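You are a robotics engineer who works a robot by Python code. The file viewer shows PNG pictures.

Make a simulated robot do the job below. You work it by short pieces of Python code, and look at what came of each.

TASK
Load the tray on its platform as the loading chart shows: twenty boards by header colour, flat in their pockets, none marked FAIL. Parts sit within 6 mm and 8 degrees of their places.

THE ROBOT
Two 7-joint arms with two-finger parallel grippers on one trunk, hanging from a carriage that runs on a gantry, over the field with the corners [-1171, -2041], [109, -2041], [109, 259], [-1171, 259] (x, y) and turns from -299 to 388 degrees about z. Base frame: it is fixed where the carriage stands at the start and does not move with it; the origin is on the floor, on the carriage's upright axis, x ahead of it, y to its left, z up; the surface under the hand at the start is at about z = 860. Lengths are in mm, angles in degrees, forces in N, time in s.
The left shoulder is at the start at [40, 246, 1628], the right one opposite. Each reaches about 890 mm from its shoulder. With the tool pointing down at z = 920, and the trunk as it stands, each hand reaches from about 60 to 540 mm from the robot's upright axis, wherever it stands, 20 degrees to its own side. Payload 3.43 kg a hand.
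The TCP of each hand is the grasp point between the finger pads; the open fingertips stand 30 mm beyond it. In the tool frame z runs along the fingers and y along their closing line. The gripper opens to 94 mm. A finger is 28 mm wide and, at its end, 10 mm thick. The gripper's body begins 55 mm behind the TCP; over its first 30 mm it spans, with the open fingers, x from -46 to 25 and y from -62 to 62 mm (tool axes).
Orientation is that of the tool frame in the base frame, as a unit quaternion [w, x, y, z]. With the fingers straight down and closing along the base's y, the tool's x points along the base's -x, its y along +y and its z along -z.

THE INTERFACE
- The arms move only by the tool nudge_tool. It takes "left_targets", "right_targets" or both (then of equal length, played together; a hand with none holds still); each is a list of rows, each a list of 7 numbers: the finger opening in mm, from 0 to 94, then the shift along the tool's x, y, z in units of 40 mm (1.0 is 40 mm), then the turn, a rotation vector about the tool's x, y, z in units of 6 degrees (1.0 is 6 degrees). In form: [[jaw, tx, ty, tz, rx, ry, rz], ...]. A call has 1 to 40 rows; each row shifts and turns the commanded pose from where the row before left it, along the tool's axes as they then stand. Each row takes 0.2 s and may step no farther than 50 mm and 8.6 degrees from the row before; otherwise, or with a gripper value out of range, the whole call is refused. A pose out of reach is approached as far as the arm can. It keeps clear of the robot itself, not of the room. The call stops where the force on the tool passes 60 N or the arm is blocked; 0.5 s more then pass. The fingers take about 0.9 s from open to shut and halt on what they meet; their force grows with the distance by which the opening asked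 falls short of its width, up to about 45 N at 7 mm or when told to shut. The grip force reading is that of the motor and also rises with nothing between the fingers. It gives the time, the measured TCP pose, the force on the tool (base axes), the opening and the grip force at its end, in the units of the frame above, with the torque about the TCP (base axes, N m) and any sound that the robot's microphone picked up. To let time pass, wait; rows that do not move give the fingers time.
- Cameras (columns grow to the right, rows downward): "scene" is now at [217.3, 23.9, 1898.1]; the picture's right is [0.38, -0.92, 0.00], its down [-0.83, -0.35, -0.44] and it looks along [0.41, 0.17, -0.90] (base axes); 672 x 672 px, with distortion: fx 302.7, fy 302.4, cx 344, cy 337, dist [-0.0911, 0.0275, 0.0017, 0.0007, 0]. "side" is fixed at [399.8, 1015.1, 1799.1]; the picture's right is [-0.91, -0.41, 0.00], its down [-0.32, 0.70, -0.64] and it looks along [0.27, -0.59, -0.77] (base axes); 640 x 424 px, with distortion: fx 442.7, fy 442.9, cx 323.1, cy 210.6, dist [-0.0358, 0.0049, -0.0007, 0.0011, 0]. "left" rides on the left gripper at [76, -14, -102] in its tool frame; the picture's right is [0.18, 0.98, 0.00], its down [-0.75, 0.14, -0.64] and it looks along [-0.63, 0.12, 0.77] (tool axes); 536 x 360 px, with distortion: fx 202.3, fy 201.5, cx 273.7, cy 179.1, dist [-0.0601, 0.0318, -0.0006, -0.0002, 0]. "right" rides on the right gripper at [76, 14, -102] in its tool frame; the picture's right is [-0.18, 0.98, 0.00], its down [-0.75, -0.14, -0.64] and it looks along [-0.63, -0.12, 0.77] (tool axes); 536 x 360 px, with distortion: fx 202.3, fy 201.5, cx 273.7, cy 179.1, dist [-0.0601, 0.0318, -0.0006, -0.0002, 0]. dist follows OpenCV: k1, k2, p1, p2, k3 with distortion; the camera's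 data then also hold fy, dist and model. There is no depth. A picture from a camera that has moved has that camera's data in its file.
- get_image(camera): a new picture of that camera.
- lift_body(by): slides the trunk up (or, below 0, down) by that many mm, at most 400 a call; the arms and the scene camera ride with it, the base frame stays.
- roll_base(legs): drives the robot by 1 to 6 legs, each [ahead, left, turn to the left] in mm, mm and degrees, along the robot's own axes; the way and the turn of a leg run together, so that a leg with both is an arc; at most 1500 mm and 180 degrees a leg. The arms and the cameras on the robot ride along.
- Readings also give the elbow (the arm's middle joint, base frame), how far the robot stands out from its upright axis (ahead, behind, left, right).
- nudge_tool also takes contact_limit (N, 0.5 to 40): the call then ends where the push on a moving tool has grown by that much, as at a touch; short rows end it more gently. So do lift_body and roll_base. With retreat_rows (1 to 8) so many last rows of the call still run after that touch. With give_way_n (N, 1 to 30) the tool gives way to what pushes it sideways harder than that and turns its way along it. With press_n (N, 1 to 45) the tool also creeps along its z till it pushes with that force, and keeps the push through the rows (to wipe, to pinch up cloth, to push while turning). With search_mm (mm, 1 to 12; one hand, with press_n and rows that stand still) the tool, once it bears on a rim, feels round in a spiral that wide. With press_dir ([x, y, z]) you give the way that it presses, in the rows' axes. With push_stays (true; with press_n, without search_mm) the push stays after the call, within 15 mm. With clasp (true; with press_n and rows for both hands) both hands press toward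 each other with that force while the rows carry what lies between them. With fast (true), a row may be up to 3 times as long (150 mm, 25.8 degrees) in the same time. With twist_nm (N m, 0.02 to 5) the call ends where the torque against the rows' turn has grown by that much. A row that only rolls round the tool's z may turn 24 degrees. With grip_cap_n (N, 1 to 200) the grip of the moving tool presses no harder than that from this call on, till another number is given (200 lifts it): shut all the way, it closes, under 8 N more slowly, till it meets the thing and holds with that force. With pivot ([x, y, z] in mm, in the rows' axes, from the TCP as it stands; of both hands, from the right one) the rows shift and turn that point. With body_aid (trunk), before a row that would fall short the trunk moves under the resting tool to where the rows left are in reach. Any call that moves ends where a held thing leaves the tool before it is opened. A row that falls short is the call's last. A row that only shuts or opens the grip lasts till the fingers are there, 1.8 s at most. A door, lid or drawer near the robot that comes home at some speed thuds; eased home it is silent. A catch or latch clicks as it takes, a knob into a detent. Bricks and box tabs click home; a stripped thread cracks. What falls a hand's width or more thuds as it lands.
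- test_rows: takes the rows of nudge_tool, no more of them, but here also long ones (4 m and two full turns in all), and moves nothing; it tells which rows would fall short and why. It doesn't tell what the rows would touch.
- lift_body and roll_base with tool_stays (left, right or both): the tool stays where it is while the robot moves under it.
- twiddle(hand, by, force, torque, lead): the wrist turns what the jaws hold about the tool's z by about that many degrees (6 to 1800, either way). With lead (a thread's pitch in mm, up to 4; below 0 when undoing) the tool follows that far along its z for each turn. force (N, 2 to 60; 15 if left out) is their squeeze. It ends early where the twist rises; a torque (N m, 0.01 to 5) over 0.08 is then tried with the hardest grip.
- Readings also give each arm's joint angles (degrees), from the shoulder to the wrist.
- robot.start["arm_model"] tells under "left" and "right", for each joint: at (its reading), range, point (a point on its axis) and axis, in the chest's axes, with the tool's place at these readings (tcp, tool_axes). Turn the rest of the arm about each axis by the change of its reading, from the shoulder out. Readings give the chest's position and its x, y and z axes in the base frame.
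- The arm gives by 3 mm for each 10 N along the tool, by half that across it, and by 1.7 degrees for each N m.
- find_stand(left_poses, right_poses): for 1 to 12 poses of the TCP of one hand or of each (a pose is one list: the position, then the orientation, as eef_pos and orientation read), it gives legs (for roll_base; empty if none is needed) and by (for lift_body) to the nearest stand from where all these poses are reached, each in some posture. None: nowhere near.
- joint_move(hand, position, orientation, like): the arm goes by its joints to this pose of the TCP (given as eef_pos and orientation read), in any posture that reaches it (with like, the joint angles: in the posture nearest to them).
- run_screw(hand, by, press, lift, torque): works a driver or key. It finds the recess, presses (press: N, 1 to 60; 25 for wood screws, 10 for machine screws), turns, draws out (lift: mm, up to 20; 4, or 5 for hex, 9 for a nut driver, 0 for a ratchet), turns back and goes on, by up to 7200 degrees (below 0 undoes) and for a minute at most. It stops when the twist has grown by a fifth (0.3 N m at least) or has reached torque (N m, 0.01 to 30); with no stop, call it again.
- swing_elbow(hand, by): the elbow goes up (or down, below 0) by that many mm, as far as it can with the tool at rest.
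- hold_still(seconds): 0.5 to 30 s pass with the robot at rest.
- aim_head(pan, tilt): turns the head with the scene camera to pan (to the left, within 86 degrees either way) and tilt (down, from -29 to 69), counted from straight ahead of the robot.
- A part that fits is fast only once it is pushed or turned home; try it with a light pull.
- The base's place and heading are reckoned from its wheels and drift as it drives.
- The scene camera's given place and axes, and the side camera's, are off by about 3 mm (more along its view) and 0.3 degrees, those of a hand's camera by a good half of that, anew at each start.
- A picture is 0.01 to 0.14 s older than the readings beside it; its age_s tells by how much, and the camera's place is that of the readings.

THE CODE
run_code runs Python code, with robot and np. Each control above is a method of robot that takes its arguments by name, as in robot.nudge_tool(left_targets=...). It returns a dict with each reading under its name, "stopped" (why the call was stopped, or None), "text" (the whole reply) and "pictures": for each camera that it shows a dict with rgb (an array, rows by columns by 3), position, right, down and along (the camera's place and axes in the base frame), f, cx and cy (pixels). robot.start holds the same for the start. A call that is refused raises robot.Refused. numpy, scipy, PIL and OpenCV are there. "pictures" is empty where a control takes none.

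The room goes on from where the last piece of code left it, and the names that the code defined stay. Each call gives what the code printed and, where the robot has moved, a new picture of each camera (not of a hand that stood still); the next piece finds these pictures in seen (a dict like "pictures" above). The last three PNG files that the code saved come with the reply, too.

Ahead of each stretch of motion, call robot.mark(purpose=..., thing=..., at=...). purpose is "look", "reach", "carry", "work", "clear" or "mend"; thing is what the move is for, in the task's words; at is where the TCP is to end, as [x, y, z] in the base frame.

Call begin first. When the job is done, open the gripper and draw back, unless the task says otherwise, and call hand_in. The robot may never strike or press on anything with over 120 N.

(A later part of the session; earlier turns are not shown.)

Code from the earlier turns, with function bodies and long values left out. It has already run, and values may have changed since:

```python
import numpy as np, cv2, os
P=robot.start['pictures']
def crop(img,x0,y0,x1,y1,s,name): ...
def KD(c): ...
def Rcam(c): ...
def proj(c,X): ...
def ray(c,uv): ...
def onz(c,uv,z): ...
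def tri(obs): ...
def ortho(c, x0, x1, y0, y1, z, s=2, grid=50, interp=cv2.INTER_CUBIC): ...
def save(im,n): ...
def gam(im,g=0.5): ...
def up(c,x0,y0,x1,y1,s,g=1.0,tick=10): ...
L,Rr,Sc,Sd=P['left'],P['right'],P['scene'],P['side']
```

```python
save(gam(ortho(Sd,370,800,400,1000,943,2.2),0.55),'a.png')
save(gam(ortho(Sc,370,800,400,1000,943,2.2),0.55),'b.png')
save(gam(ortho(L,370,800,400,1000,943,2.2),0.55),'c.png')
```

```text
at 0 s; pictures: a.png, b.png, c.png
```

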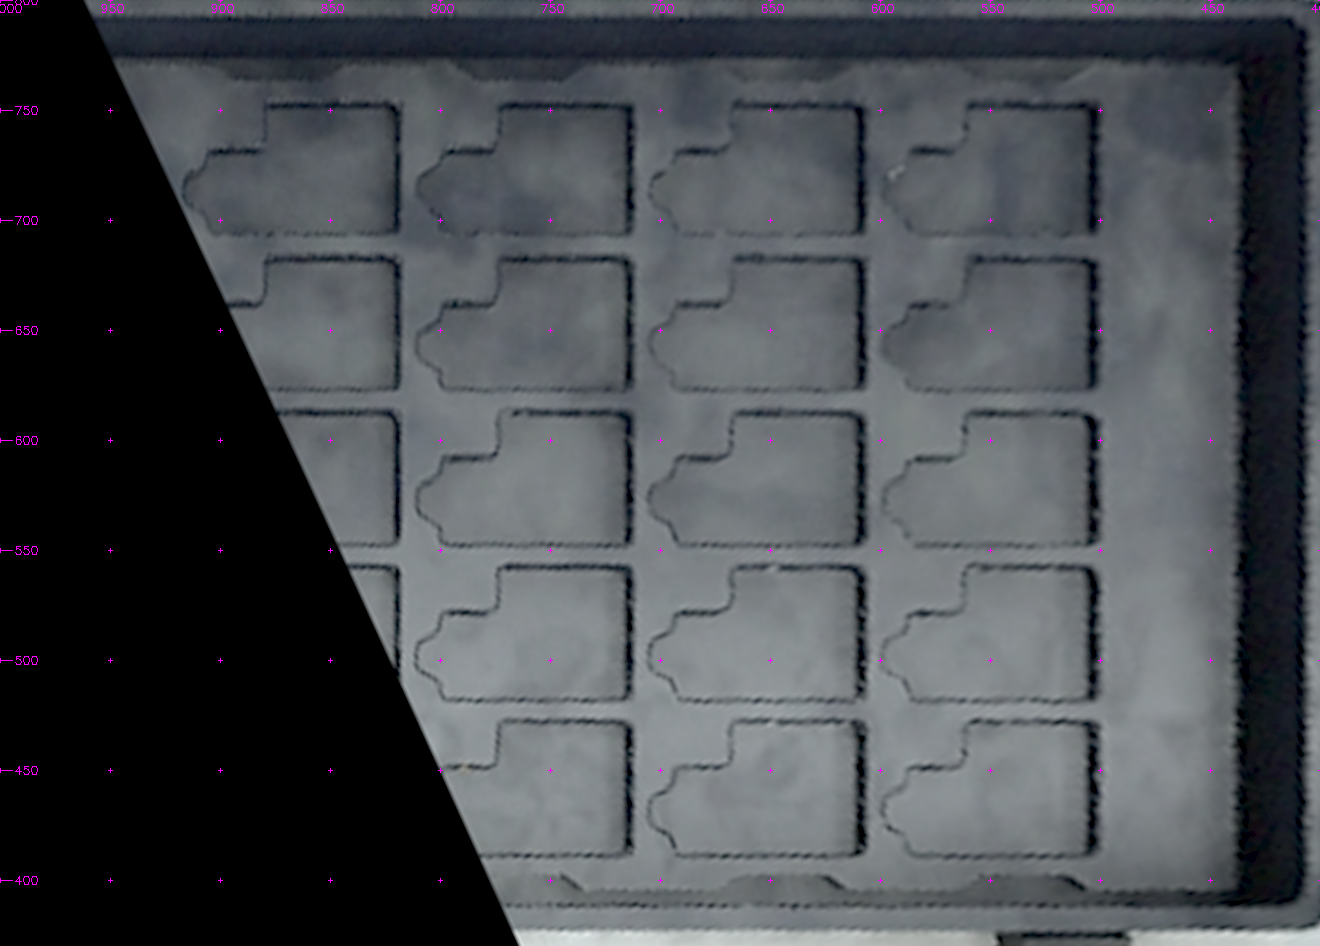

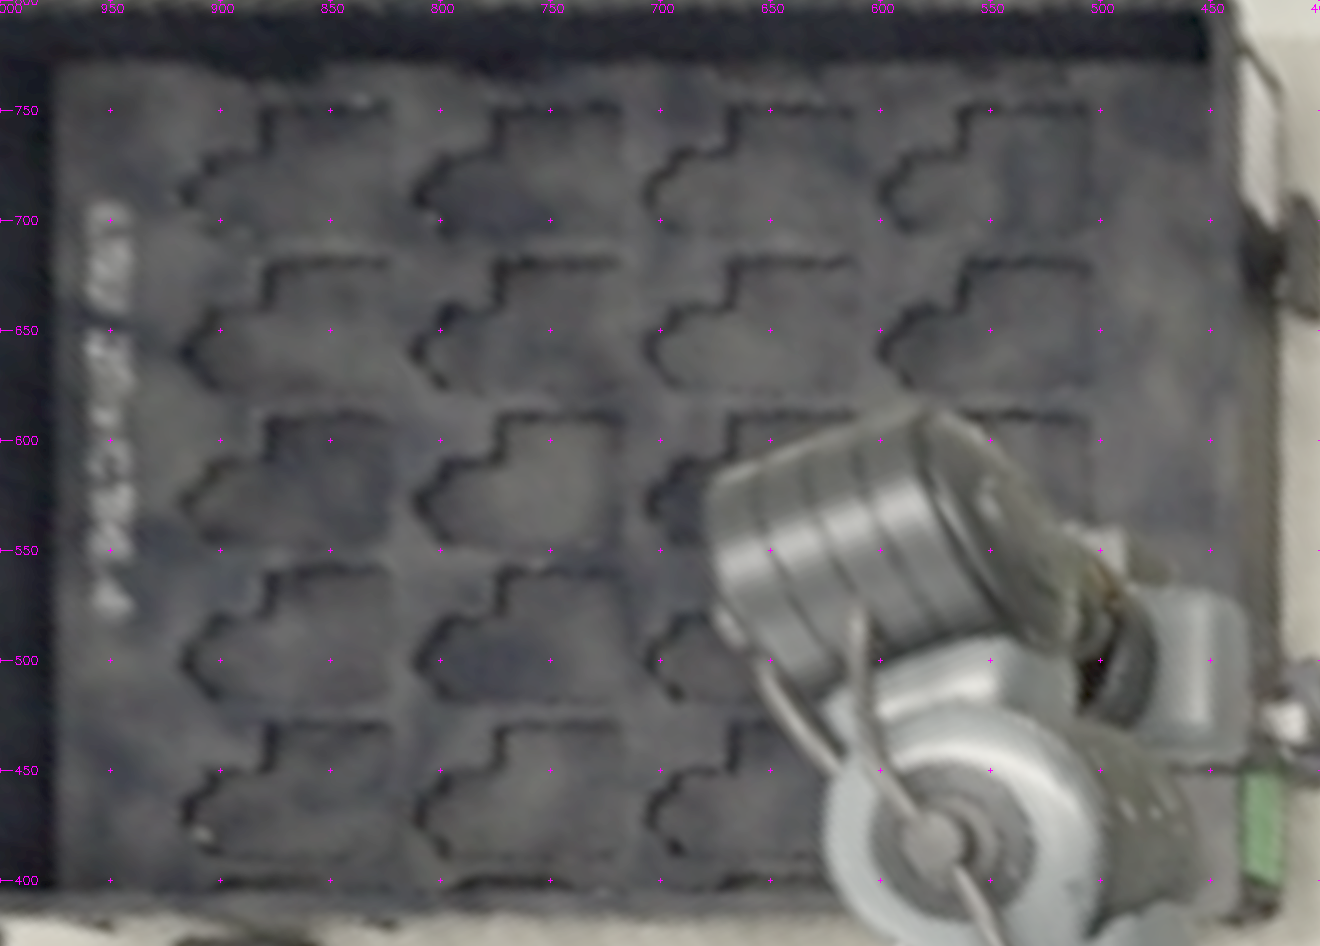

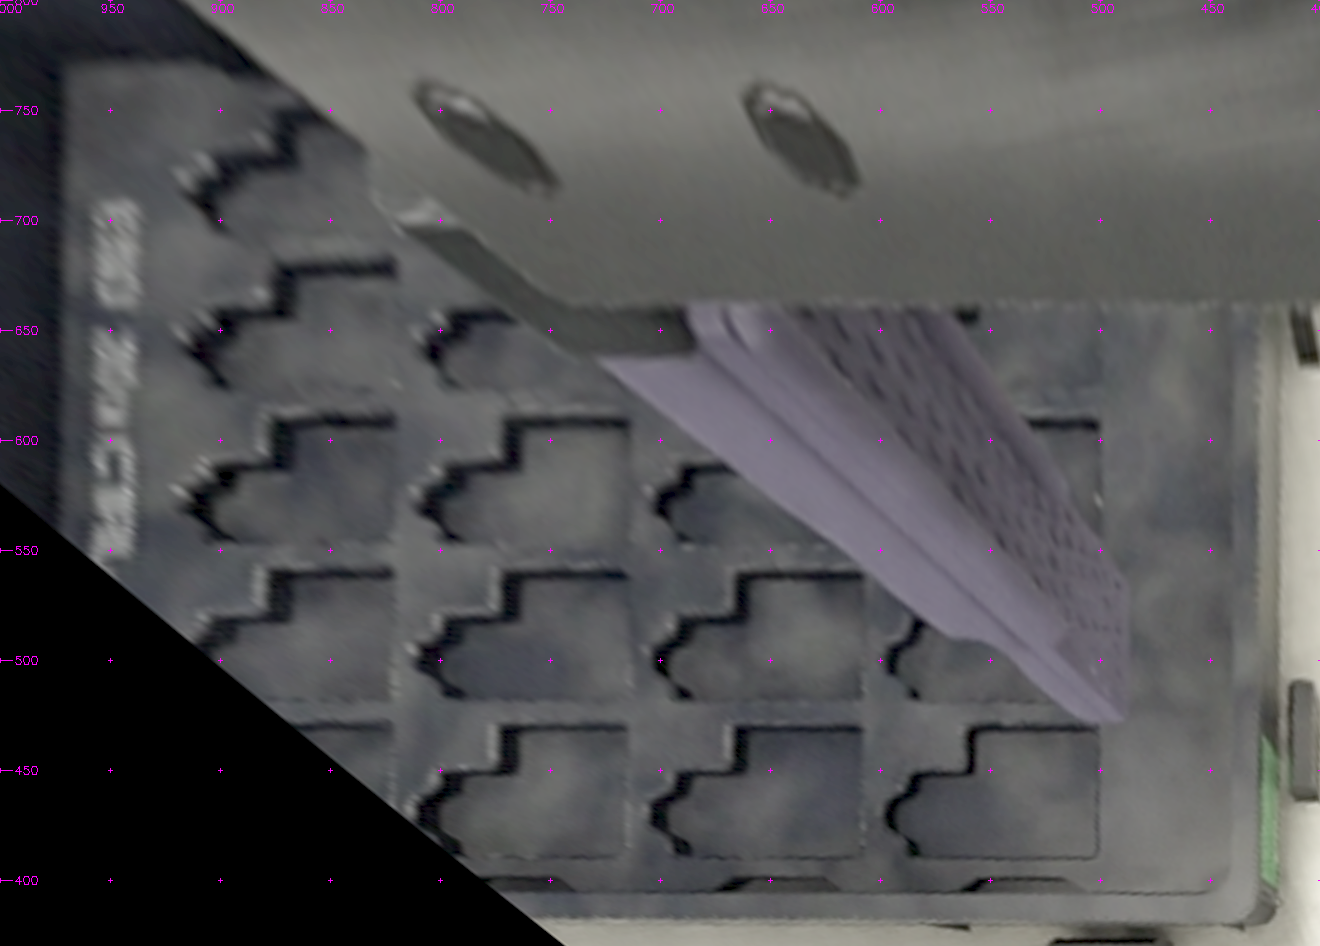

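```python
save(ortho(Sc,400,1040,-90,450,886,1.9),'a.png')
save(ortho(Sd,400,1040,-90,450,886,1.9),'b.png')
save(np.hstack([ortho(c,440,580,320,440,886,3.6,grid=20) for c in (L,Rr,Sc)]),'c.png')
for n,obs in [('chart br',[(Sd,(247.5,223.3)),(Sc,(293.7,268))]),('chart tr',[(Sd,(166.5,119)),(Sc,(303,184.5))]),('chart bl',[(Sd,(131,386)),(Sc,(203.5,238.5))])]:
    print(n,tri(obs))
```

```text
chart br (array([835.28399553, 492.53753918, 973.53692548]), [0.4, 0.4])
chart tr (array([ 986.52509682,  493.80557021, 1237.42538687]), [1.7, 1.7])
chart bl (array([831.64812211, 915.397454  , 979.57721126]), [0.5, 0.5])
at 0 s; pictures: a.png, b.png, c.png
```

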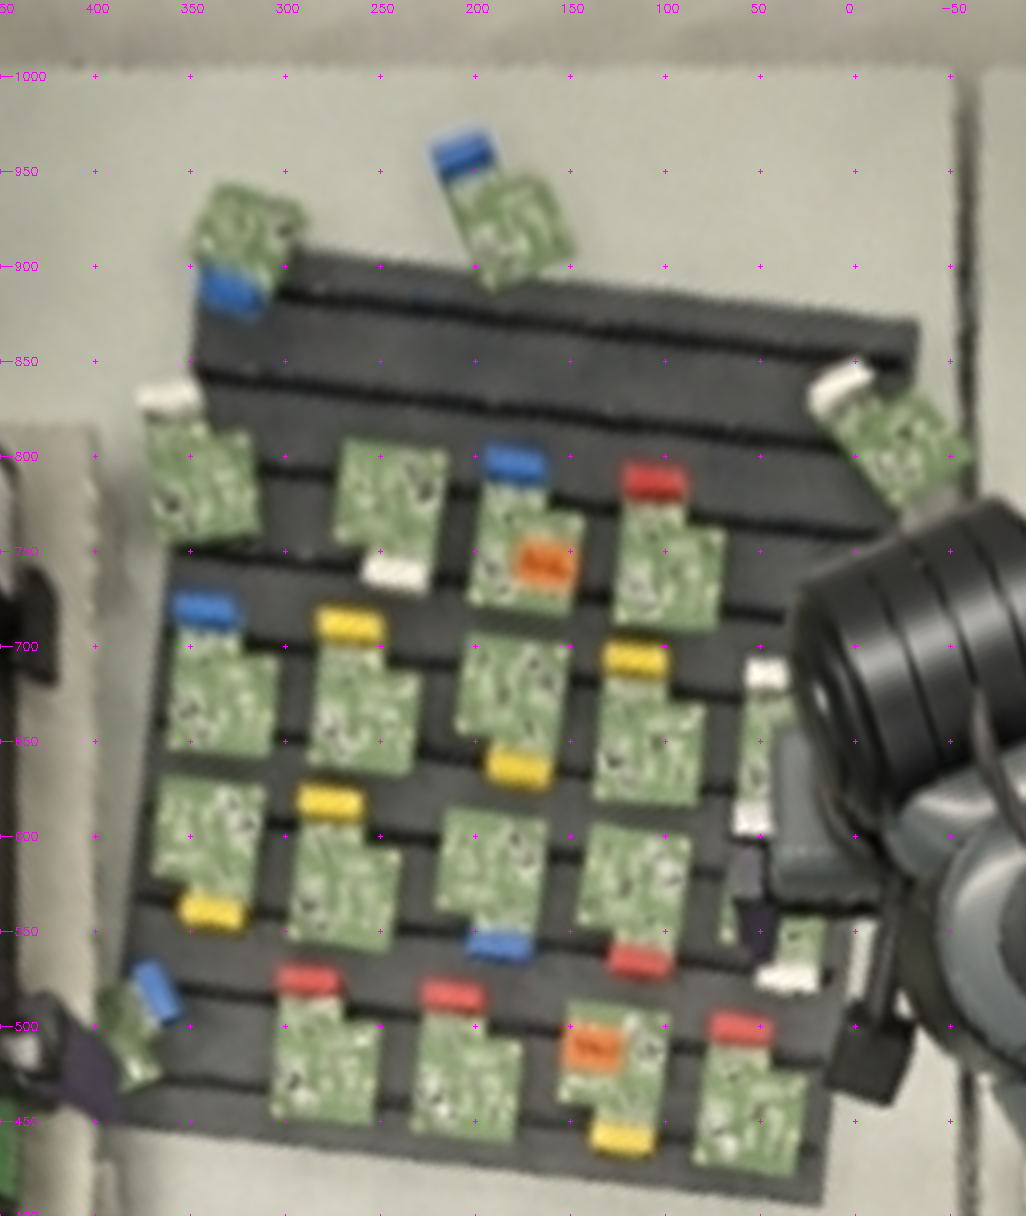

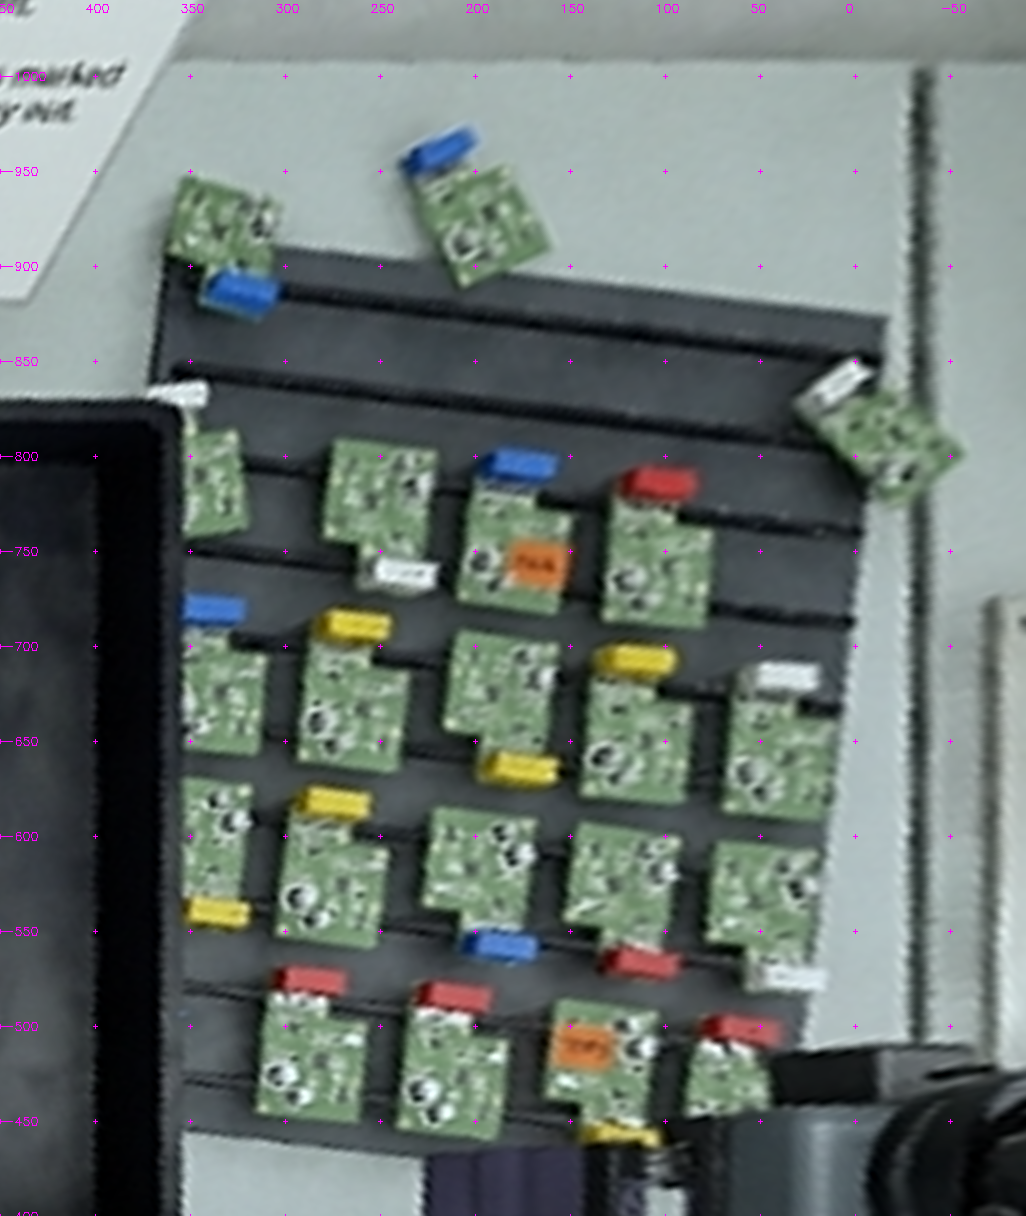

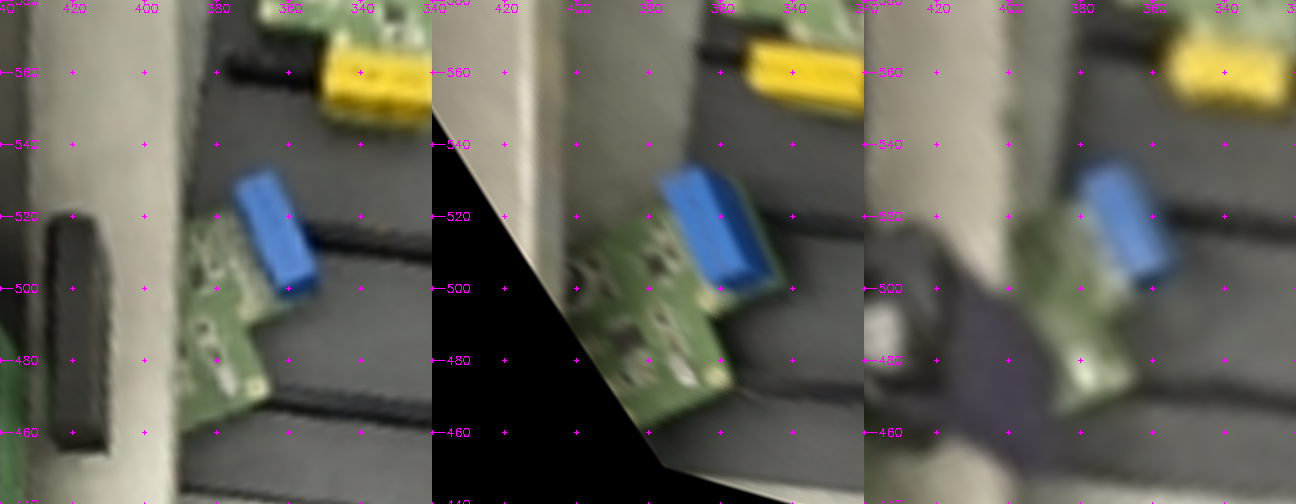

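```python
from scipy.spatial.transform import Rotation as Rot
from scipy.optimize import least_squares
AM=robot.start['arm_model']
def fk(q,hand='left',allp=False):
    m=AM[hand]; R=np.eye(3); t=np.zeros(3); pts=[]
    for i in range(7):
        p=np.array(m['point'][i]); a=np.array(m['axis'][i]); a=a/np.linalg.norm(a)
        pts.append(R@p+t)
        Ri=cv2.Rodrigues(a*np.radians(q[i]-m['at'][i]))[0]
        t=R@(p-Ri@p)+t; R=R@Ri
    pos=R@np.array(m['tcp'])+t; ax=R@np.array(m['tool_axes']).T
    return (pos,ax,pts) if allp else (pos,ax)
def Rz(d): return Rot.from_euler('z',d,degrees=True).as_matrix()
R0=np.diag([-1.,1,-1])
def Rdown(psi): return Rz(psi)@R0
def ik(pos,R,stand,hand='left',q0=None,marg=4):
    x,y,h,z=stand; Rb=Rz(h); p=Rb.T@(np.array(pos)-[x,y,z]); Rt=Rb.T@R
    rg=np.array(AM[hand]['range']); lo=rg[:,0]+marg; hi=rg[:,1]-marg; lo[3]=14
    best=None
    starts=[q0] if q0 is not None else []
    starts+= [[30,20,0,70,0,-90,s] for s in (0,120,-120)]
    for s in starts:
        def f(q):
            a,b=fk(q,hand); return np.r_[a-p,200*cv2.Rodrigues(b@Rt.T)[0].ravel(),0.01*q[4]]
        r=least_squares(f,np.clip(s,lo+.1,hi-.1),bounds=(lo,hi),max_nfev=60)
        e=np.linalg.norm(r.fun[:6])
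        if best is None or e<best[0]: best=(e,r.x)
        if e<1: break
    e,q=best
    el=Rb@fk(q,hand,True)[2][3]+[x,y,z]
    return e,q,el
# boards: name, colour, header xy, direction from board to header (deg)
B={'r1':(523,288,-5),'r2':(514,212,-5),'r3':(498,60,-6),'r4':(533,113,173),'r5':(785,105,-4),
   'y1':(560,338,174),'y2':(617,275,-5),'y3':(711,265,-5),'y4':(635,177,174),'y5':(692,115,-4),
   'w1':(526,35,175),'w2':(684,38,-5),'w3':(738,240,174),'w4':(832,358,7),'w5':(836,7,40),
   'b1':(542,187,175),'b2':(720,342,-3),'b3':(886,325,165),'b4':(958,210,22),'b5':(516,365,-65)}
CH=['rbyw','wybr','brwy','ywrb','rwyb']
def pocket(r,c): return np.array([710.3-70*(r-1),895-106*(c-1)])
import time
t=time.time()
for stand in [(109,259,-35,1400),(109,259,-25,1350)]:
    print(stand)
    for k,(x,y,a) in B.items():
        psi=a-90
        if psi<-180: psi+=360
        e,q,el=ik([x,y,909],Rdown(psi),stand); e2,_,_=ik([x,y,1030],Rdown(psi),stand,q0=q)
        print(k,round(e),round(e2),q.round(),el.round())
    for r in (1,3,5):
        for c in (1,2,4):
            x,y=pocket(r,c)
            e,q,el=ik([x,y,972],Rdown(0),stand); e2,_,_=ik([x,y,1030],Rdown(0),stand,q0=q)
            print(r,c,round(e),round(e2),q.round(),el.round())
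print(time.time()-t)
```

```text
(109, 259, -35, 1400)
r1 0 26 [ -18.    4.   -3.  118.   16. -100.  -72.] [ 233.  499. 1069.]
r2 0 29 [ -11.    5.  -14.  112.   13. -101.  -58.] [ 270.  475. 1062.]
r3 0 25 [   7.   -2.  -27.   93.    6. -100.  -40.] [ 323.  375. 1068.]
r4 0 27 [   5.    2.  -25.   97.   23. -101.  120.] [ 331.  406. 1065.]
r5 0 0 [ 41.   2.   1.  43.  -9. -84. -52.] [ 492.  307. 1166.]
y1 0 27 [ -17.    2.    7.  116.   21. -101.   92.] [ 237.  489. 1067.]
y2 0 29 [  -3.    2.    5.  104.   12. -101.  -76.] [ 300.  443. 1060.]
y3 0 0 [ 12.   3.  13.  87.  -1. -99. -72.] [ 375.  400. 1075.]
y4 0 24 [   9.    2.   -8.   91.   21. -100.  106.] [ 356.  399. 1070.]
y5 0 7 [ 23.  -1.   1.  72. -18. -95. -42.] [ 411.  339. 1100.]
w1 0 19 [ 13.  -4. -27.  85.  14. -98. 134.] [ 344.  346. 1078.]
w2 0 0 [ 39.  -0.  -8.  48. -52. -84.  -2.] [ 474.  297. 1156.]
w3 0 14 [ 18.   4.   8.  79.  13. -97.  98.] [ 408.  385. 1088.]
w4 0 0 [ 27.  14.  26.  62. -14. -91. -63.] [ 477.  415. 1121.]
w5 46 16 [ 59.  -2.  -2.  14.  -0. -64. -12.] [ 524.  250. 1250.]
b1 0 30 [  -3.    7.  -19.  105.   28. -102.  112.] [ 312.  455. 1061.]
b2 0 0 [  9.   3.  23.  90.  -1. -99. -80.] [ 367.  419. 1071.]
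b3 0 0 [ 43.  16.  18.  37.   9. -82.  77.] [ 539.  382. 1183.]
b4 55 24 [ 58.  14.   9.  14.  -0. -63. -49.] [ 573.  340. 1251.]
b5 0 21 [ -25.   -6.   14.  123.    4.  -98. -140.] [ 173.  480. 1081.]
1 1 0 0 [  9.  45.  78.  46.   3. -91. -50.] [ 465.  630. 1186.]
1 2 0 0 [   8.   28.   71.   72.    6. -102.  -44.] [ 432.  562. 1120.]
1 4 0 23 [   7.    9.   52.   98.    1. -109.  -19.] [ 375.  469. 1074.]
3 1 0 0 [  -1.   27.   93.   76.    0. -103.  -58.] [ 379.  591. 1112.]
3 2 0 22 [   0.   12.   85.   97.    2. -109.  -52.] [ 345.  518. 1075.]
3 4 0 29 [  -5.   -9.   60.  121.   -0. -111.  -26.] [ 257.  425. 1061.]
5 1 0 17 [  -7.   15.  105.   91.    8. -107.  -77.] [ 315.  561. 1084.]
5 2 0 29 [  -0.    0.  102.  111.    0. -111.  -67.] [ 295.  468. 1061.]
5 4 0 32 [ -30.  -19.   48.  137.   40. -107.  -54.] [ 111.  450. 1107.]
(109, 259, -25, 1350)
r1 0 53 [ -10.   -0.   -6.  119.   -3. -109.  -60.] [ 224.  473. 1011.]
r2 0 54 [  -3.   -1.  -17.  112.   -4. -109.  -49.] [ 255.  449. 1010.]
r3 0 43 [  13.   -7.  -35.   90.    6. -106.  -41.] [ 316.  366. 1032.]
r4 0 47 [  11.   -4.  -28.   95.    7. -107.  130.] [ 316.  393. 1024.]
r5 0 0 [ 54.  -6.  -6.  29.  -8. -83. -52.] [ 495.  308. 1175.]
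y1 0 53 [  -8.    5.   -3.  117.   14. -109.  100.] [ 249.  497. 1011.]
y2 0 52 [   5.    0.   -3.  103.    1. -108.  -68.] [ 304.  438. 1015.]
y3 0 37 [  20.   -0.    4.   84.   -7. -104.  -67.] [ 381.  404. 1043.]
y4 0 42 [  16.   -3.  -12.   89.    2. -105.  119.] [ 351.  392. 1034.]
y5 0 17 [ 31.  -7. -13.  67.   4. -98. -59.] [ 408.  339. 1077.]
w1 0 35 [  18.  -11.  -31.   82.    1. -103.  141.] [ 333.  337. 1046.]
w2 0 0 [ 40. -13. -15.  51.  -0. -92. -50.] [ 426.  292. 1116.]
w3 0 27 [  26.    1.   -3.   75.   10. -101.  102.] [ 412.  393. 1060.]
w4 0 0 [ 37.  10.  15.  57. -17. -95. -58.] [ 479.  428. 1102.]
w5 63 39 [ 62. -12.  -6.  14.  -0. -66. -12.] [ 498.  271. 1224.]
b1 0 52 [   7.    5.  -29.  104.   24. -109.  115.] [ 317.  452. 1017.]
b2 0 41 [  17.    2.   13.   88.   -9. -105.  -72.] [ 374.  425. 1036.]
b3 0 0 [ 57.  10.   7.  22.   5. -80.  83.] [ 544.  396. 1194.]
b4 70 46 [ 63.   5.   2.  14.  -0. -65. -48.] [ 547.  358. 1224.]
b5 0 51 [ -17.   -1.    4.  125.   -0. -108. -134.] [ 185.  488. 1017.]
1 1 0 0 [ 22.  43.  58.  51.   6. -98. -48.] [ 447.  647. 1141.]
1 2 0 17 [  18.   28.   55.   75.    0. -108.  -35.] [ 421.  586. 1082.]
1 4 14 43 [  13.   10.   38.   98.    0. -111.  -14.] [ 370.  494. 1033.]
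3 1 0 27 [   6.   27.   77.   82.   -0. -110.  -53.] [ 361.  615. 1066.]
3 2 18 47 [   4.   12.   70.  103.    0. -111.  -45.] [ 323.  540. 1026.]
3 4 25 54 [  -6.   -6.   44.  126.    0. -111.  -19.] [ 233.  460. 1010.]
5 1 16 45 [  -1.   15.   92.  100.    0. -111.  -67.] [ 294.  572. 1030.]
5 2 25 54 [  -0.   -3.   86.  120.    0. -111.  -61.] [ 257.  479. 1010.]
5 4 21 72 [ -21.  -19.   47.  140.    9. -111.  -33.] [ 123.  426. 1036.]
13.867883920669556
at 0 s; pictures: none, as the robot has not moved
```

```python
def q2R(q): return Rot.from_quat([q[1],q[2],q[3],q[0]]).as_matrix()
def R2q(R):
    q=Rot.from_matrix(R).as_quat(); return [float(q[3]),float(q[0]),float(q[1]),float(q[2])]
def pose(r,h='left'): return np.array(r[h+'_eef_pos'],float),q2R(r[h+'_orientation'])
def psi_of(R): return np.degrees(np.arctan2(-R[1,0],-R[0,0]))
def to_rows(p0,R0_,seq):
    rows=[];p,R=p0,R0_
    for jaw,p1,R1 in seq:
        rows.append([float(jaw)]+list(map(float,R.T@(p1-p)/40))+list(map(float,np.degrees(Rot.from_matrix(R.T@R1).as_rotvec())/6)))
        p,R=p1,R1
    return rows
def smooth(u): return u*u*(3-2*u)
def line_seq(p0,Ra,p1,Rb,n,j0,j1=None):
    rv=Rot.from_matrix(Ra.T@Rb).as_rotvec(); out=[]
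    j1=j0 if j1 is None else j1
    for k in range(1,n+1):
        s=smooth(k/n); out.append((j1,p0+(np.array(p1)-p0)*s,Ra@Rot.from_rotvec(rv*s).as_matrix()))
    return out
def brief(r):
    p,R=pose(r)
    print('t',r['clock'],'stop',r['stopped'],'p',p,'psi %.2f'%psi_of(R),'zaxis',R[:,2].round(3),'F',r['left_ft_force'],'open',r['left_opening'],'gf',r['left_grip_force'],'q',r['left_joint angles'],'el',r['left_elbow'],'chest',r['chest position'])
last=robot.start
pl,Rl=pose(last); pr,Rr_=pose(last,'right')
tl=Rz(35)@np.array([523-107,288-257,0.]); tl[2]=1230
rowsL=to_rows(pl,Rl,line_seq(pl,Rl,tl,Rdown(-60),12,22))
rowsR=to_rows(pr,Rr_,line_seq(pr,Rr_,[260,-230,1215],Rdown(0),12,94))
print(robot.test_rows(left_targets=rowsL,right_targets=rowsR)['text'])
for stand in [(107,257,-35,1427)]:
    for k in ('r1','b5','r3','w1','w2','r5','b3'):
        x,y,a=B[k]; psi=a-90
        e,q,el=ik([x,y,909],Rdown(psi),stand); e2,_,_=ik([x,y,1030],Rdown(psi),stand,q0=q,marg=1)
        print(k,round(e),round(e2),q.round(),el.round())
    for r,c in ((1,1),(5,1),(5,4),(4,4),(5,3),(3,3)):
        x,y=pocket(r,c)
        e,q,el=ik([x,y,972],Rdown(0),stand); e2,q2,_=ik([x,y,1030],Rdown(0),stand,q0=q,marg=1)
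        print(r,c,round(e),round(e2),q.round(),el.round(),q2.round())
print(robot.find_stand(left_poses=[[958,210,900]+R2q(Rdown(-68)),[640,683,972]+R2q(Rdown(0))])['text'])
print(robot.find_stand(left_poses=[[523,288,909]+R2q(Rdown(-95)),[710,895,972]+R2q(Rdown(0)),[498,60,909]+R2q(Rdown(-95))])['text'])
```

```text
right hand would fall short: row 7, 8, 9, 10, 11, 12 (row 7: the arm would meet the robot's body; short by 7.0 mm and 0.0 degrees; another posture of the arm reaches the last pose; with body_aid the robot looks for a place from which the rows are in reach)
r1 0 5 [-19.  -1.   3. 114.   2. -95. -65.] [ 215.  479. 1096.]
b5 0 0 [ -24.   -7.   15.  119.    3.  -94. -140.] [ 170.  473. 1107.]
r3 0 1 [  7.  -2. -28.  89.  13. -96. -46.] [ 320.  374. 1095.]
w1 0 0 [ 13.  -5. -28.  80.  21. -94. 127.] [ 339.  340. 1106.]
w2 0 0 [ 33.  -4.  -8.  52. -14. -85. -38.] [ 438.  295. 1160.]
r5 0 0 [ 44.   2.   0.  35.  -8. -78. -53.] [ 499.  301. 1203.]
b3 0 0 [ 47.  18.  17.  25.   3. -74.  82.] [ 553.  383. 1229.]
1 1 0 0 [ 10.  47.  78.  38.   5. -85. -51.] [ 469.  632. 1222.] [  9.  46.  77.  49.   7. -96. -53.]
5 1 0 0 [  -5.   15.  106.   87.    4. -103.  -75.] [ 317.  555. 1110.] [  -7.   17.  106.   93.    5. -112.  -75.]
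5 4 0 0 [ -29.  -19.   47.  132.   46. -103.  -59.] [ 115.  444. 1130.] [ -25.  -22.   57.  141.   26. -112.  -48.]
4 4 0 2 [ -22.  -10.   47.  126.   36. -106.  -47.] [ 172.  467. 1106.] [  -8.  -18.   67.  134.    0. -114.  -33.]
5 3 0 5 [ -15.  -14.   74.  121.   38. -108.  -75.] [ 187.  439. 1100.] [   1.  -15.   94.  130.    0. -114.  -59.]
3 3 0 7 [  -5.    1.   69.  107.   16. -107.  -49.] [ 287.  473. 1089.] [   0.    1.   76.  115.    0. -114.  -41.]
legs: [[106.0, 150.0, 0.0], [0.0, 0.0, -60.0]]
by: -500.0
legs: [[106.0, 225.0, 0.0], [0.0, 0.0, -30.0]]
by: -500.0
at 0 s; pictures: scene, side
```

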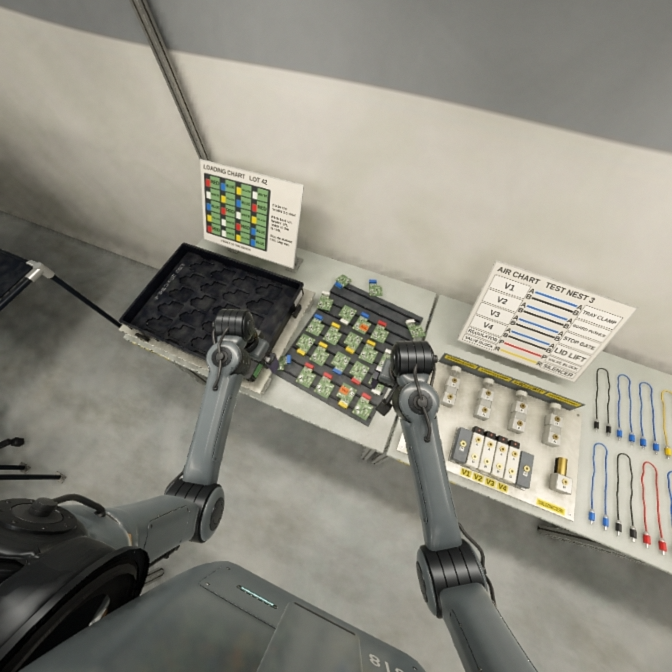

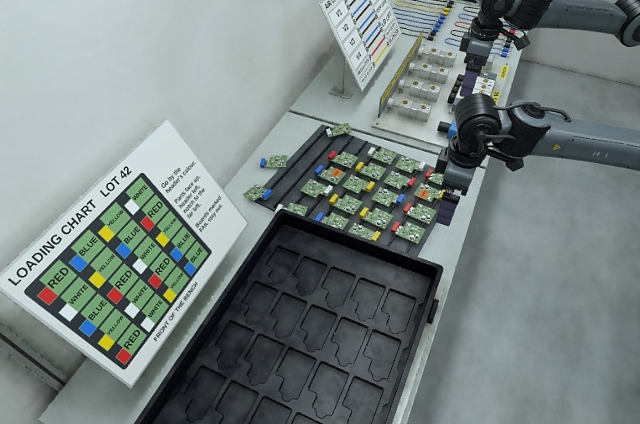

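```python
tl[2]=1210
rowsL=to_rows(pl,Rl,line_seq(pl,Rl,tl,Rdown(-60),12,22))
for tr,ps in [([360,-250,1200],0),([340,-300,1200],0),([380,-230,1200],0)]:
    rowsR=to_rows(pr,Rr_,line_seq(pr,Rr_,tr,Rdown(ps),12,94))
    print(tr,(Rz(-35)@np.array(tr)+[107,257,-187]).round(),robot.test_rows(left_targets=rowsL,right_targets=rowsR)['text'])
```

```text
[360, -250, 1200] [ 259. -154. 1013.] right hand would fall short: row 7, 8, 9, 10, 11, 12 (row 7: the arm would meet the robot's body; short by 20.0 mm and 0.0 degrees; another posture of the arm reaches the last pose; with body_aid the robot looks for a place from which the rows are in reach)
[340, -300, 1200] [ 213. -184. 1013.] right hand would fall short: row 6, 7, 8, 9, 10, 11, 12 (row 6: the arm would meet the robot's body; short by 7.0 mm and 0.0 degrees; another posture of the arm reaches the last pose; with body_aid the robot looks for a place from which the rows are in reach)
[380, -230, 1200] [ 286. -149. 1013.] right hand would fall short: row 7, 8, 9, 10, 11, 12 (row 7: the arm would meet the robot's body; short by 9.0 mm and 0.0 degrees; another posture of the arm reaches the last pose; with body_aid the robot looks for a place from which the rows are in reach)
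at 0 s; pictures: scene, side
```

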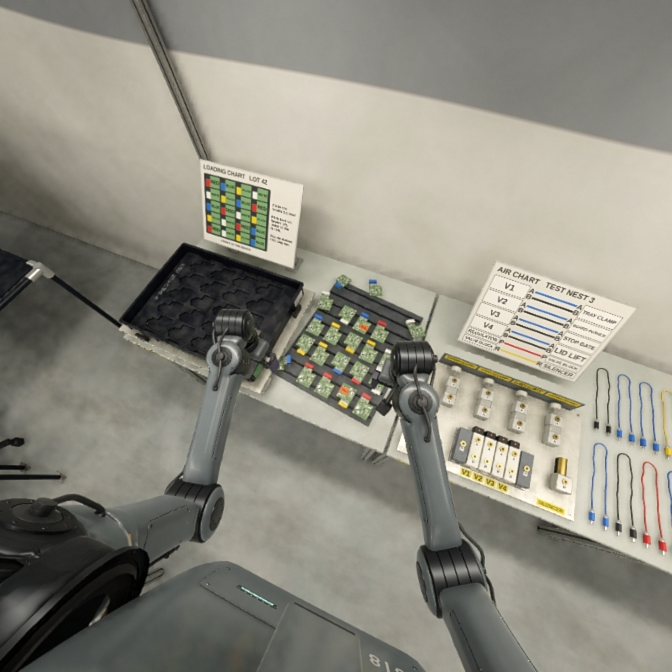

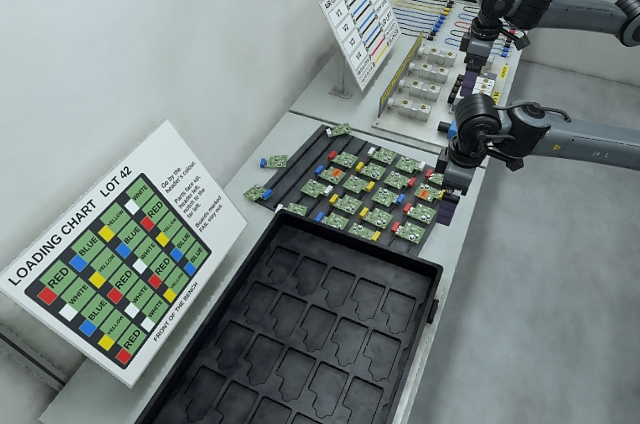

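```python
def bez_seq(ctrl,Ra,Rb,n,jaw):
    ctrl=np.array(ctrl,float); rv=Rot.from_matrix(Ra.T@Rb).as_rotvec(); out=[]
    for k in range(1,n+1):
        s=smooth(k/n); c=ctrl.copy()
        while len(c)>1: c=c[:-1]*(1-s)+c[1:]*s
        out.append((jaw,c[0],Ra@Rot.from_rotvec(rv*s).as_matrix()))
    return out
rowsL=to_rows(pl,Rl,line_seq(pl,Rl,tl,Rdown(-60),14,22))
for mid,tr,ps in [([490,-220,1190],[400,-330,1200],-20),([490,-220,1190],[380,-400,1200],-25),([470,-150,1190],[450,-300,1200],-20),([470,-150,1190],[420,-260,1170],0)]:
    rowsR=to_rows(pr,Rr_,bez_seq([pr,mid,tr],Rr_,Rdown(ps),14,94))
    print(tr,(Rz(-35)@np.array(tr)+[107,257,-187]).round(),robot.test_rows(left_targets=rowsL,right_targets=rowsR)['text'])
print(ik([300,-270,1205],Rdown(0),(0,0,0,1627),'right'))
```

```text
[400, -330, 1200] [ 245. -243. 1013.] right hand would fall short: row 9, 11, 12, 13, 14 (row 9: the arm would meet the robot's body; short by 20.0 mm and 1.0 degrees; another posture of the arm reaches the last pose; with body_aid the robot looks for a place from which the rows are in reach)
[380, -400, 1200] [ 189. -289. 1013.] right hand would fall short: row 8, 10, 11, 12, 13, 14 (row 8: the arm would meet the robot's body; short by 8.0 mm and 1.0 degrees; another posture of the arm reaches the last pose; with body_aid the robot looks for a place from which the rows are in reach)
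[450, -300, 1200] [ 304. -247. 1013.] right hand would fall short: row 11 (row 11: the arm would meet the robot's body; short by 10.0 mm and 1.0 degrees; another posture of the arm reaches the last pose; with body_aid the robot looks for a place from which the rows are in reach)
[420, -260, 1170] [ 302. -197.  983.] right hand would fall short: row 9, 11, 12, 13, 14 (row 9: the arm would meet the robot's body; short by 25.0 mm and 0.0 degrees; another posture of the arm reaches the last pose; with body_aid the robot looks for a place from which the rows are in reach)
(np.float64(4.80767973861834e-06), array([ -20.38258326,    0.26769476,    3.15990436,  130.71202577,
          3.86937675, -110.41325943,   -6.50151573]), array([ -48.69818762, -249.46028167, 1298.54578521]))
at 0 s; pictures: scene, side
```

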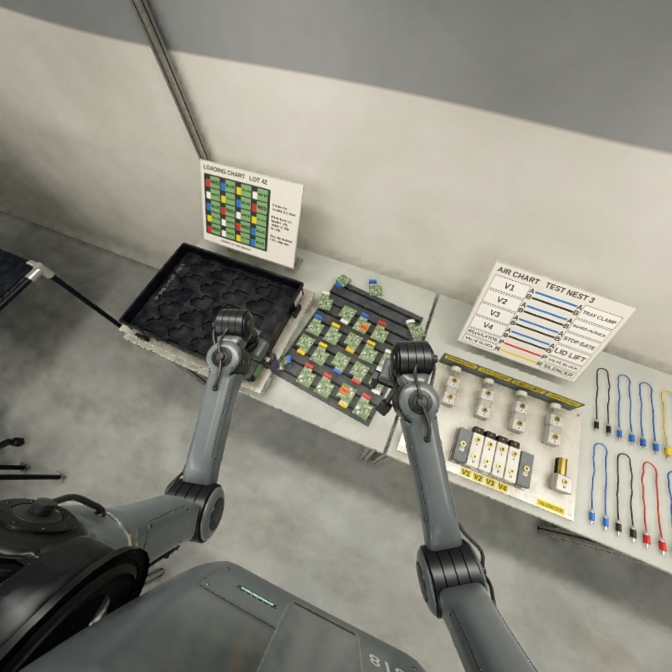

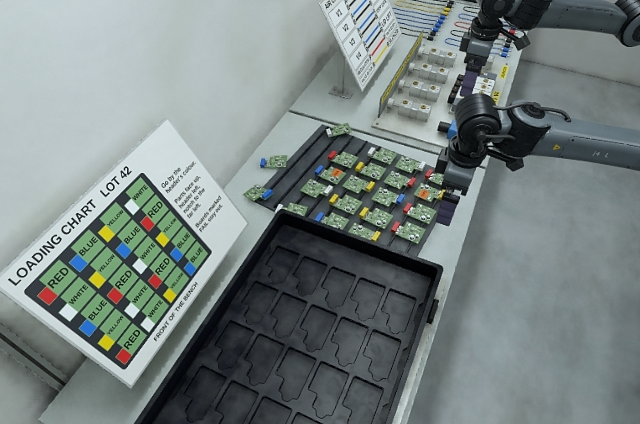

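```python
qp=[-12,10,0,118,0,-106,0]
a,b,pts=fk(qp,'right',True); print(a+[0,0,1627],b.round(2),pts[3])
e,qp2,el=ik([335,-300,1200],Rdown(0),(0,0,0,1627),'right',q0=qp); print(e,qp2.round(),el)
robot.mark(purpose='clear',thing='idle right hand, away from the bench',at=[335,-300,1200])
r=robot.joint_move(hand='right',position=[335,-300,1200],orientation=R2q(Rdown(0)),like=[float(v) for v in qp])
print(r['text'])
robot.mark(purpose='reach',thing='board with red header',at=[523,288,1023])
pl,Rl=pose(r)
rowsL=to_rows(pl,Rl,line_seq(pl,Rl,tl,Rdown(-60),12,22))
t=robot.test_rows(left_targets=rowsL); print(t)
```

```text
[ 357.16938263 -312.65756241 1174.29711004] [[-1.   -0.04  0.  ]
 [-0.04  0.98 -0.17]
 [ 0.   -0.17 -0.99]] [   1.24309044 -304.98322499 -332.87036127]
1.394909868497836e-07 [ -13.   -3.   10.  124.   -1. -111.  -10.] [  -7.55405606 -235.79708402 1290.26508998]
Traceback (most recent call last):
  File "code12", line 6, in <module>
    r=robot.joint_move(hand='right',position=[335,-300,1200],orientation=R2q(Rdown(0)),like=[float(v) for v in qp])
Refused: it found no way there; nothing moved
at 0 s; pictures: scene, side
```

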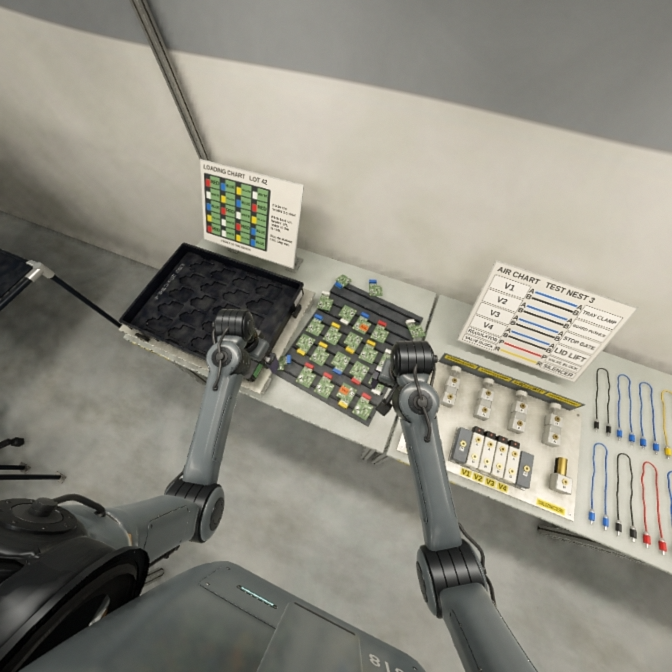

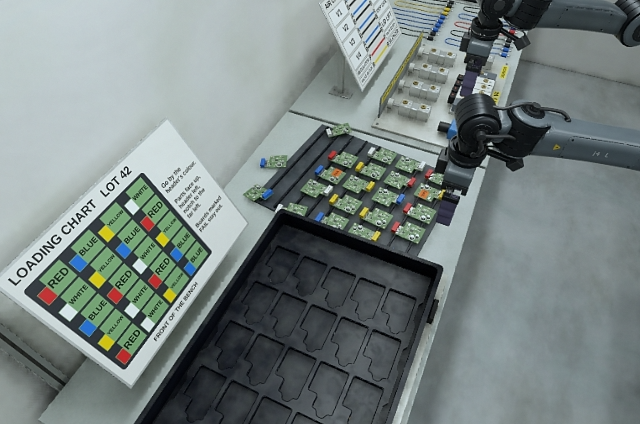

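```python
qp=[-8,10,0,118,0,-108,0]
a,b,pts=fk(qp,'right',True); a=a+[0,0,1627]; print(a,b.round(2),pts[3])
robot.mark(purpose='clear',thing='idle right hand, away from the bench',at=[float(v) for v in a])
try:
    r=robot.joint_move(hand='right',position=[float(v) for v in a],orientation=R2q(b),like=[float(v) for v in qp])
    print(r['text']); last=r
except robot.Refused as e: print(e)
```

```text
[ 381.3556097  -312.87730006 1197.19586205] [[-1.   -0.02  0.04]
 [-0.03  0.98 -0.17]
 [-0.03 -0.17 -0.98]] [  24.55736294 -304.98322499 -334.76305115]
it found no way there; nothing moved
at 0 s; pictures: scene, side
```

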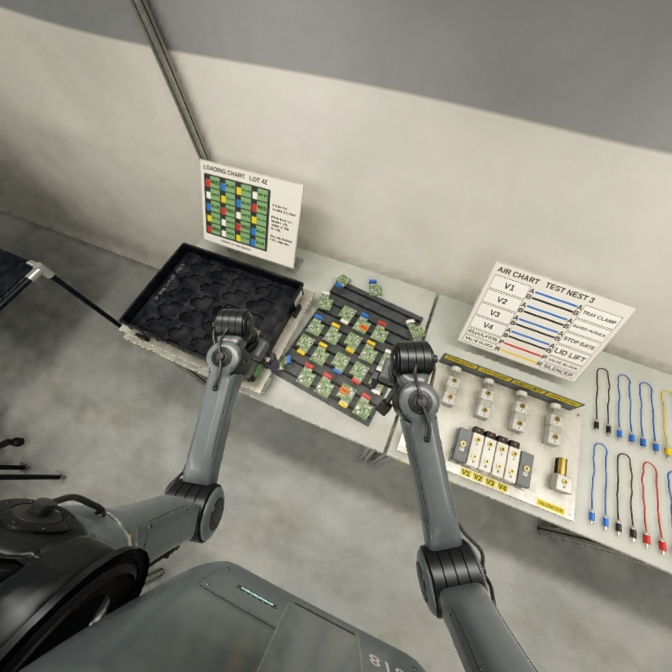

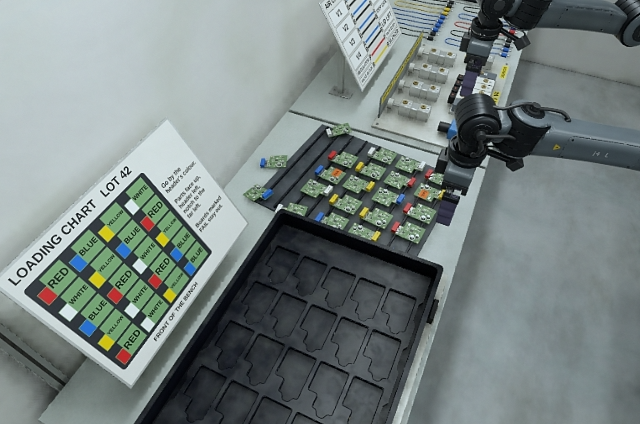

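```python
rowsL=to_rows(pl,Rl,line_seq(pl,Rl,tl,Rdown(-60),14,22))
ok=[]
for mid,tr,ps,lean in [([500,-150,1190],[480,-300,1200],-20,0),([480,-150,1190],[440,-280,1200],-20,15),([460,-150,1190],[400,-280,1200],-20,20),([460,-150,1190],[400,-280,1200],-20,-20),([440,-150,1190],[380,-260,1220],0,-20),([440,-150,1190],[380,-260,1220],0,20)]:
    Rt=Rot.from_euler('x',lean,degrees=True).as_matrix()@Rdown(ps)
    rowsR=to_rows(pr,Rr_,bez_seq([pr,mid,tr],Rr_,Rt,14,94))
    t=robot.test_rows(left_targets=rowsL,right_targets=rowsR)
    print(tr,lean,(Rz(-35)@np.array(tr)+[107,257,-187]).round(),t['text'])
print(t.keys())
```

```text
[480, -300, 1200] 0 [ 328. -264. 1013.] every row is in reach
[440, -280, 1200] 15 [ 307. -225. 1013.] right hand would fall short: row 8, 9, 10, 11, 12, 13, 14 (row 8: the arm would meet the robot's body; short by 18.0 mm and 2.0 degrees; another posture of the arm reaches the last pose; with body_aid the robot looks for a place from which the rows are in reach)
[400, -280, 1200] 20 [ 274. -202. 1013.] right hand would fall short: row 7, 8, 9, 10, 11, 12, 13, 14 (row 7: the arm would meet the robot's body; short by 18.0 mm and 2.0 degrees; another posture of the arm reaches the last pose; with body_aid the robot looks for a place from which the rows are in reach)
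[400, -280, 1200] -20 [ 274. -202. 1013.] every row is in reach
[380, -260, 1220] -20 [ 269. -174. 1033.] right hand would fall short: row 10, 11, 12, 13, 14 (row 10: joint 6 at its end (1 is at the shoulder); short by 24.0 mm and 2.0 degrees; another posture of the arm reaches the last pose; with body_aid the robot looks for a place from which the rows are in reach)
[380, -260, 1220] 20 [ 269. -174. 1033.] right hand would fall short: row 6, 7, 8, 9, 10, 11, 12, 13, 14 (row 6: the arm would meet the robot's body; short by 18.0 mm and 1.0 degrees; another posture of the arm reaches the last pose; with body_aid the robot looks for a place from which the rows are in reach)
dict_keys(['stopped', 'text', 'right hand would fall short', 'pictures'])
at 0 s; pictures: scene, side
```

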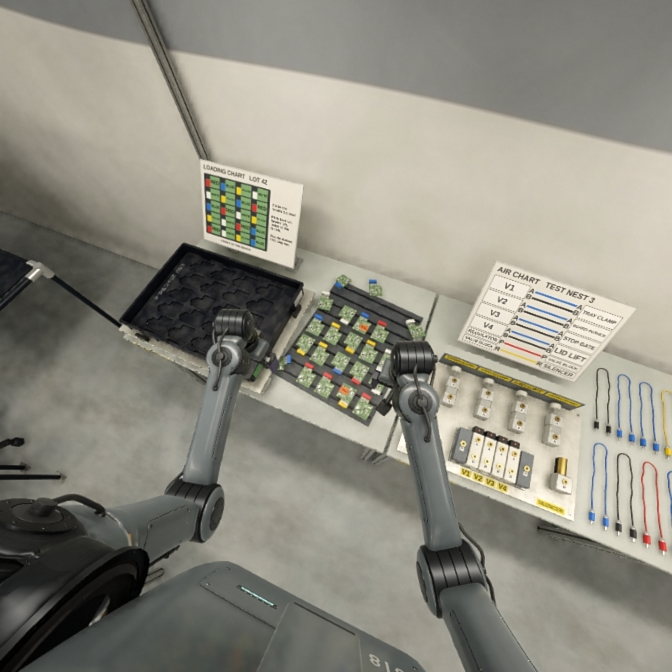

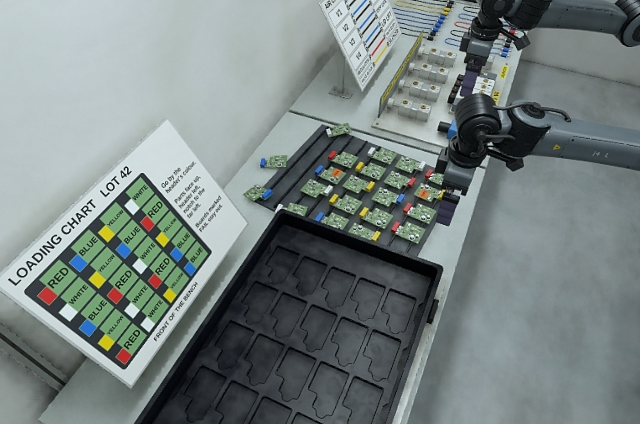

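```python
Rt=Rot.from_euler('x',-20,degrees=True).as_matrix()@Rdown(-20)
rowsR=to_rows(pr,Rr_,bez_seq([pr,[460,-150,1190],[400,-280,1200]],Rr_,Rt,14,94))
rowsL=to_rows(pl,Rl,line_seq(pl,Rl,tl,Rdown(-60),14,22))
robot.mark(purpose='reach',thing='board with red header',at=[523,288,1023])
r=robot.nudge_tool(left_targets=rowsL,right_targets=rowsR); print(r['text'])
th=np.radians(-35); V=np.array([[np.sin(th)/th,-(1-np.cos(th))/th],[(1-np.cos(th))/th,np.sin(th)/th]])
ab=np.linalg.solve(V,[104,254]); print(ab)
if r['stopped'] is None:
    r=robot.roll_base(legs=[[float(ab[0]),float(ab[1]),-35]]); print(r['text'])
last=r
```

```text
clock: 3.6
left_eef_pos: [323.5, 263.9, 1210.4]
left_orientation: [-0.001, 0.499, 0.867, -0.002]
left_ft_force: [0.6, 0.4, -0.3]
left_torque: [0.04, -0.05, 0.04]
left_opening: 21.9
left_grip_force: 0.0
left_joint angles: [-15.5, -3.6, 5.8, 128.0, -4.8, -112.5, -62.0]
left_elbow: [-21.0, 227.8, 1292.5]
right_eef_pos: [400.7, -279.7, 1202.5]
right_orientation: [0.028, 0.17, 0.97, -0.17]
right_ft_force: [-0.1, -0.7, -0.2]
right_torque: [0.02, 0.01, 0.0]
right_opening: 94.1
right_grip_force: 0.0
right_joint angles: [2.3, 23.6, -23.0, 112.8, 10.5, -114.0, 32.4]
right_elbow: [83.7, -371.0, 1315.7]
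left joints allow a turn about the tool's z of: [70.0, -20.0]
right joints allow a turn about the tool's z of: [150.0, -10.0]
trunk travel left (down, up): [-781.0, 0.0]
robot x, y, heading: [-5.1, -2.1, 0.1]
stands out: [450.0, 94.0, 350.0, 446.0]
chest position: [-0.9, 0.2, 1626.6]
chest axes: [[1.0, 0.0, 0.0001], [0.0, 1.0, 0.0], [-0.0001, 0.0, 1.0]]
head pan, tilt: [22.6, 63.9]
[ 23.1657995  277.81695322]
clock: 5.8
left_eef_pos: [519.8, 280.2, 1211.6]
left_orientation: [-0.001, 0.737, 0.676, -0.002]
left_ft_force: [0.6, -0.7, -0.4]
left_torque: [0.02, -0.01, -0.02]
left_opening: 21.9
left_grip_force: 0.0
left_joint angles: [-15.4, -3.6, 5.8, 127.9, -4.8, -112.5, -62.0]
left_elbow: [217.8, 450.7, 1295.1]
right_eef_pos: [270.4, -209.2, 1200.9]
right_orientation: [-0.025, 0.455, 0.873, -0.173]
right_ft_force: [-0.3, -0.2, -0.4]
right_torque: [0.01, 0.02, -0.02]
right_opening: 94.1
right_grip_force: 0.0
right_joint angles: [2.4, 23.6, -23.1, 112.8, 10.5, -114.0, 32.4]
right_elbow: [-43.0, -100.1, 1313.2]
trunk travel left (down, up): [-781.0, 0.0]
robot x, y, heading: [106.2, 253.0, -35.0]
stands out: [450.0, 94.0, 349.0, 446.0]
chest position: [103.4, 250.6, 1626.9]
chest axes: [[0.8179, -0.5754, 0.0001], [0.5754, 0.8179, -0.0002], [0.0001, 0.0002, 1.0]]
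head pan, tilt: [22.6, 63.9]
at 6 s; pictures: scene, right, left, side
```

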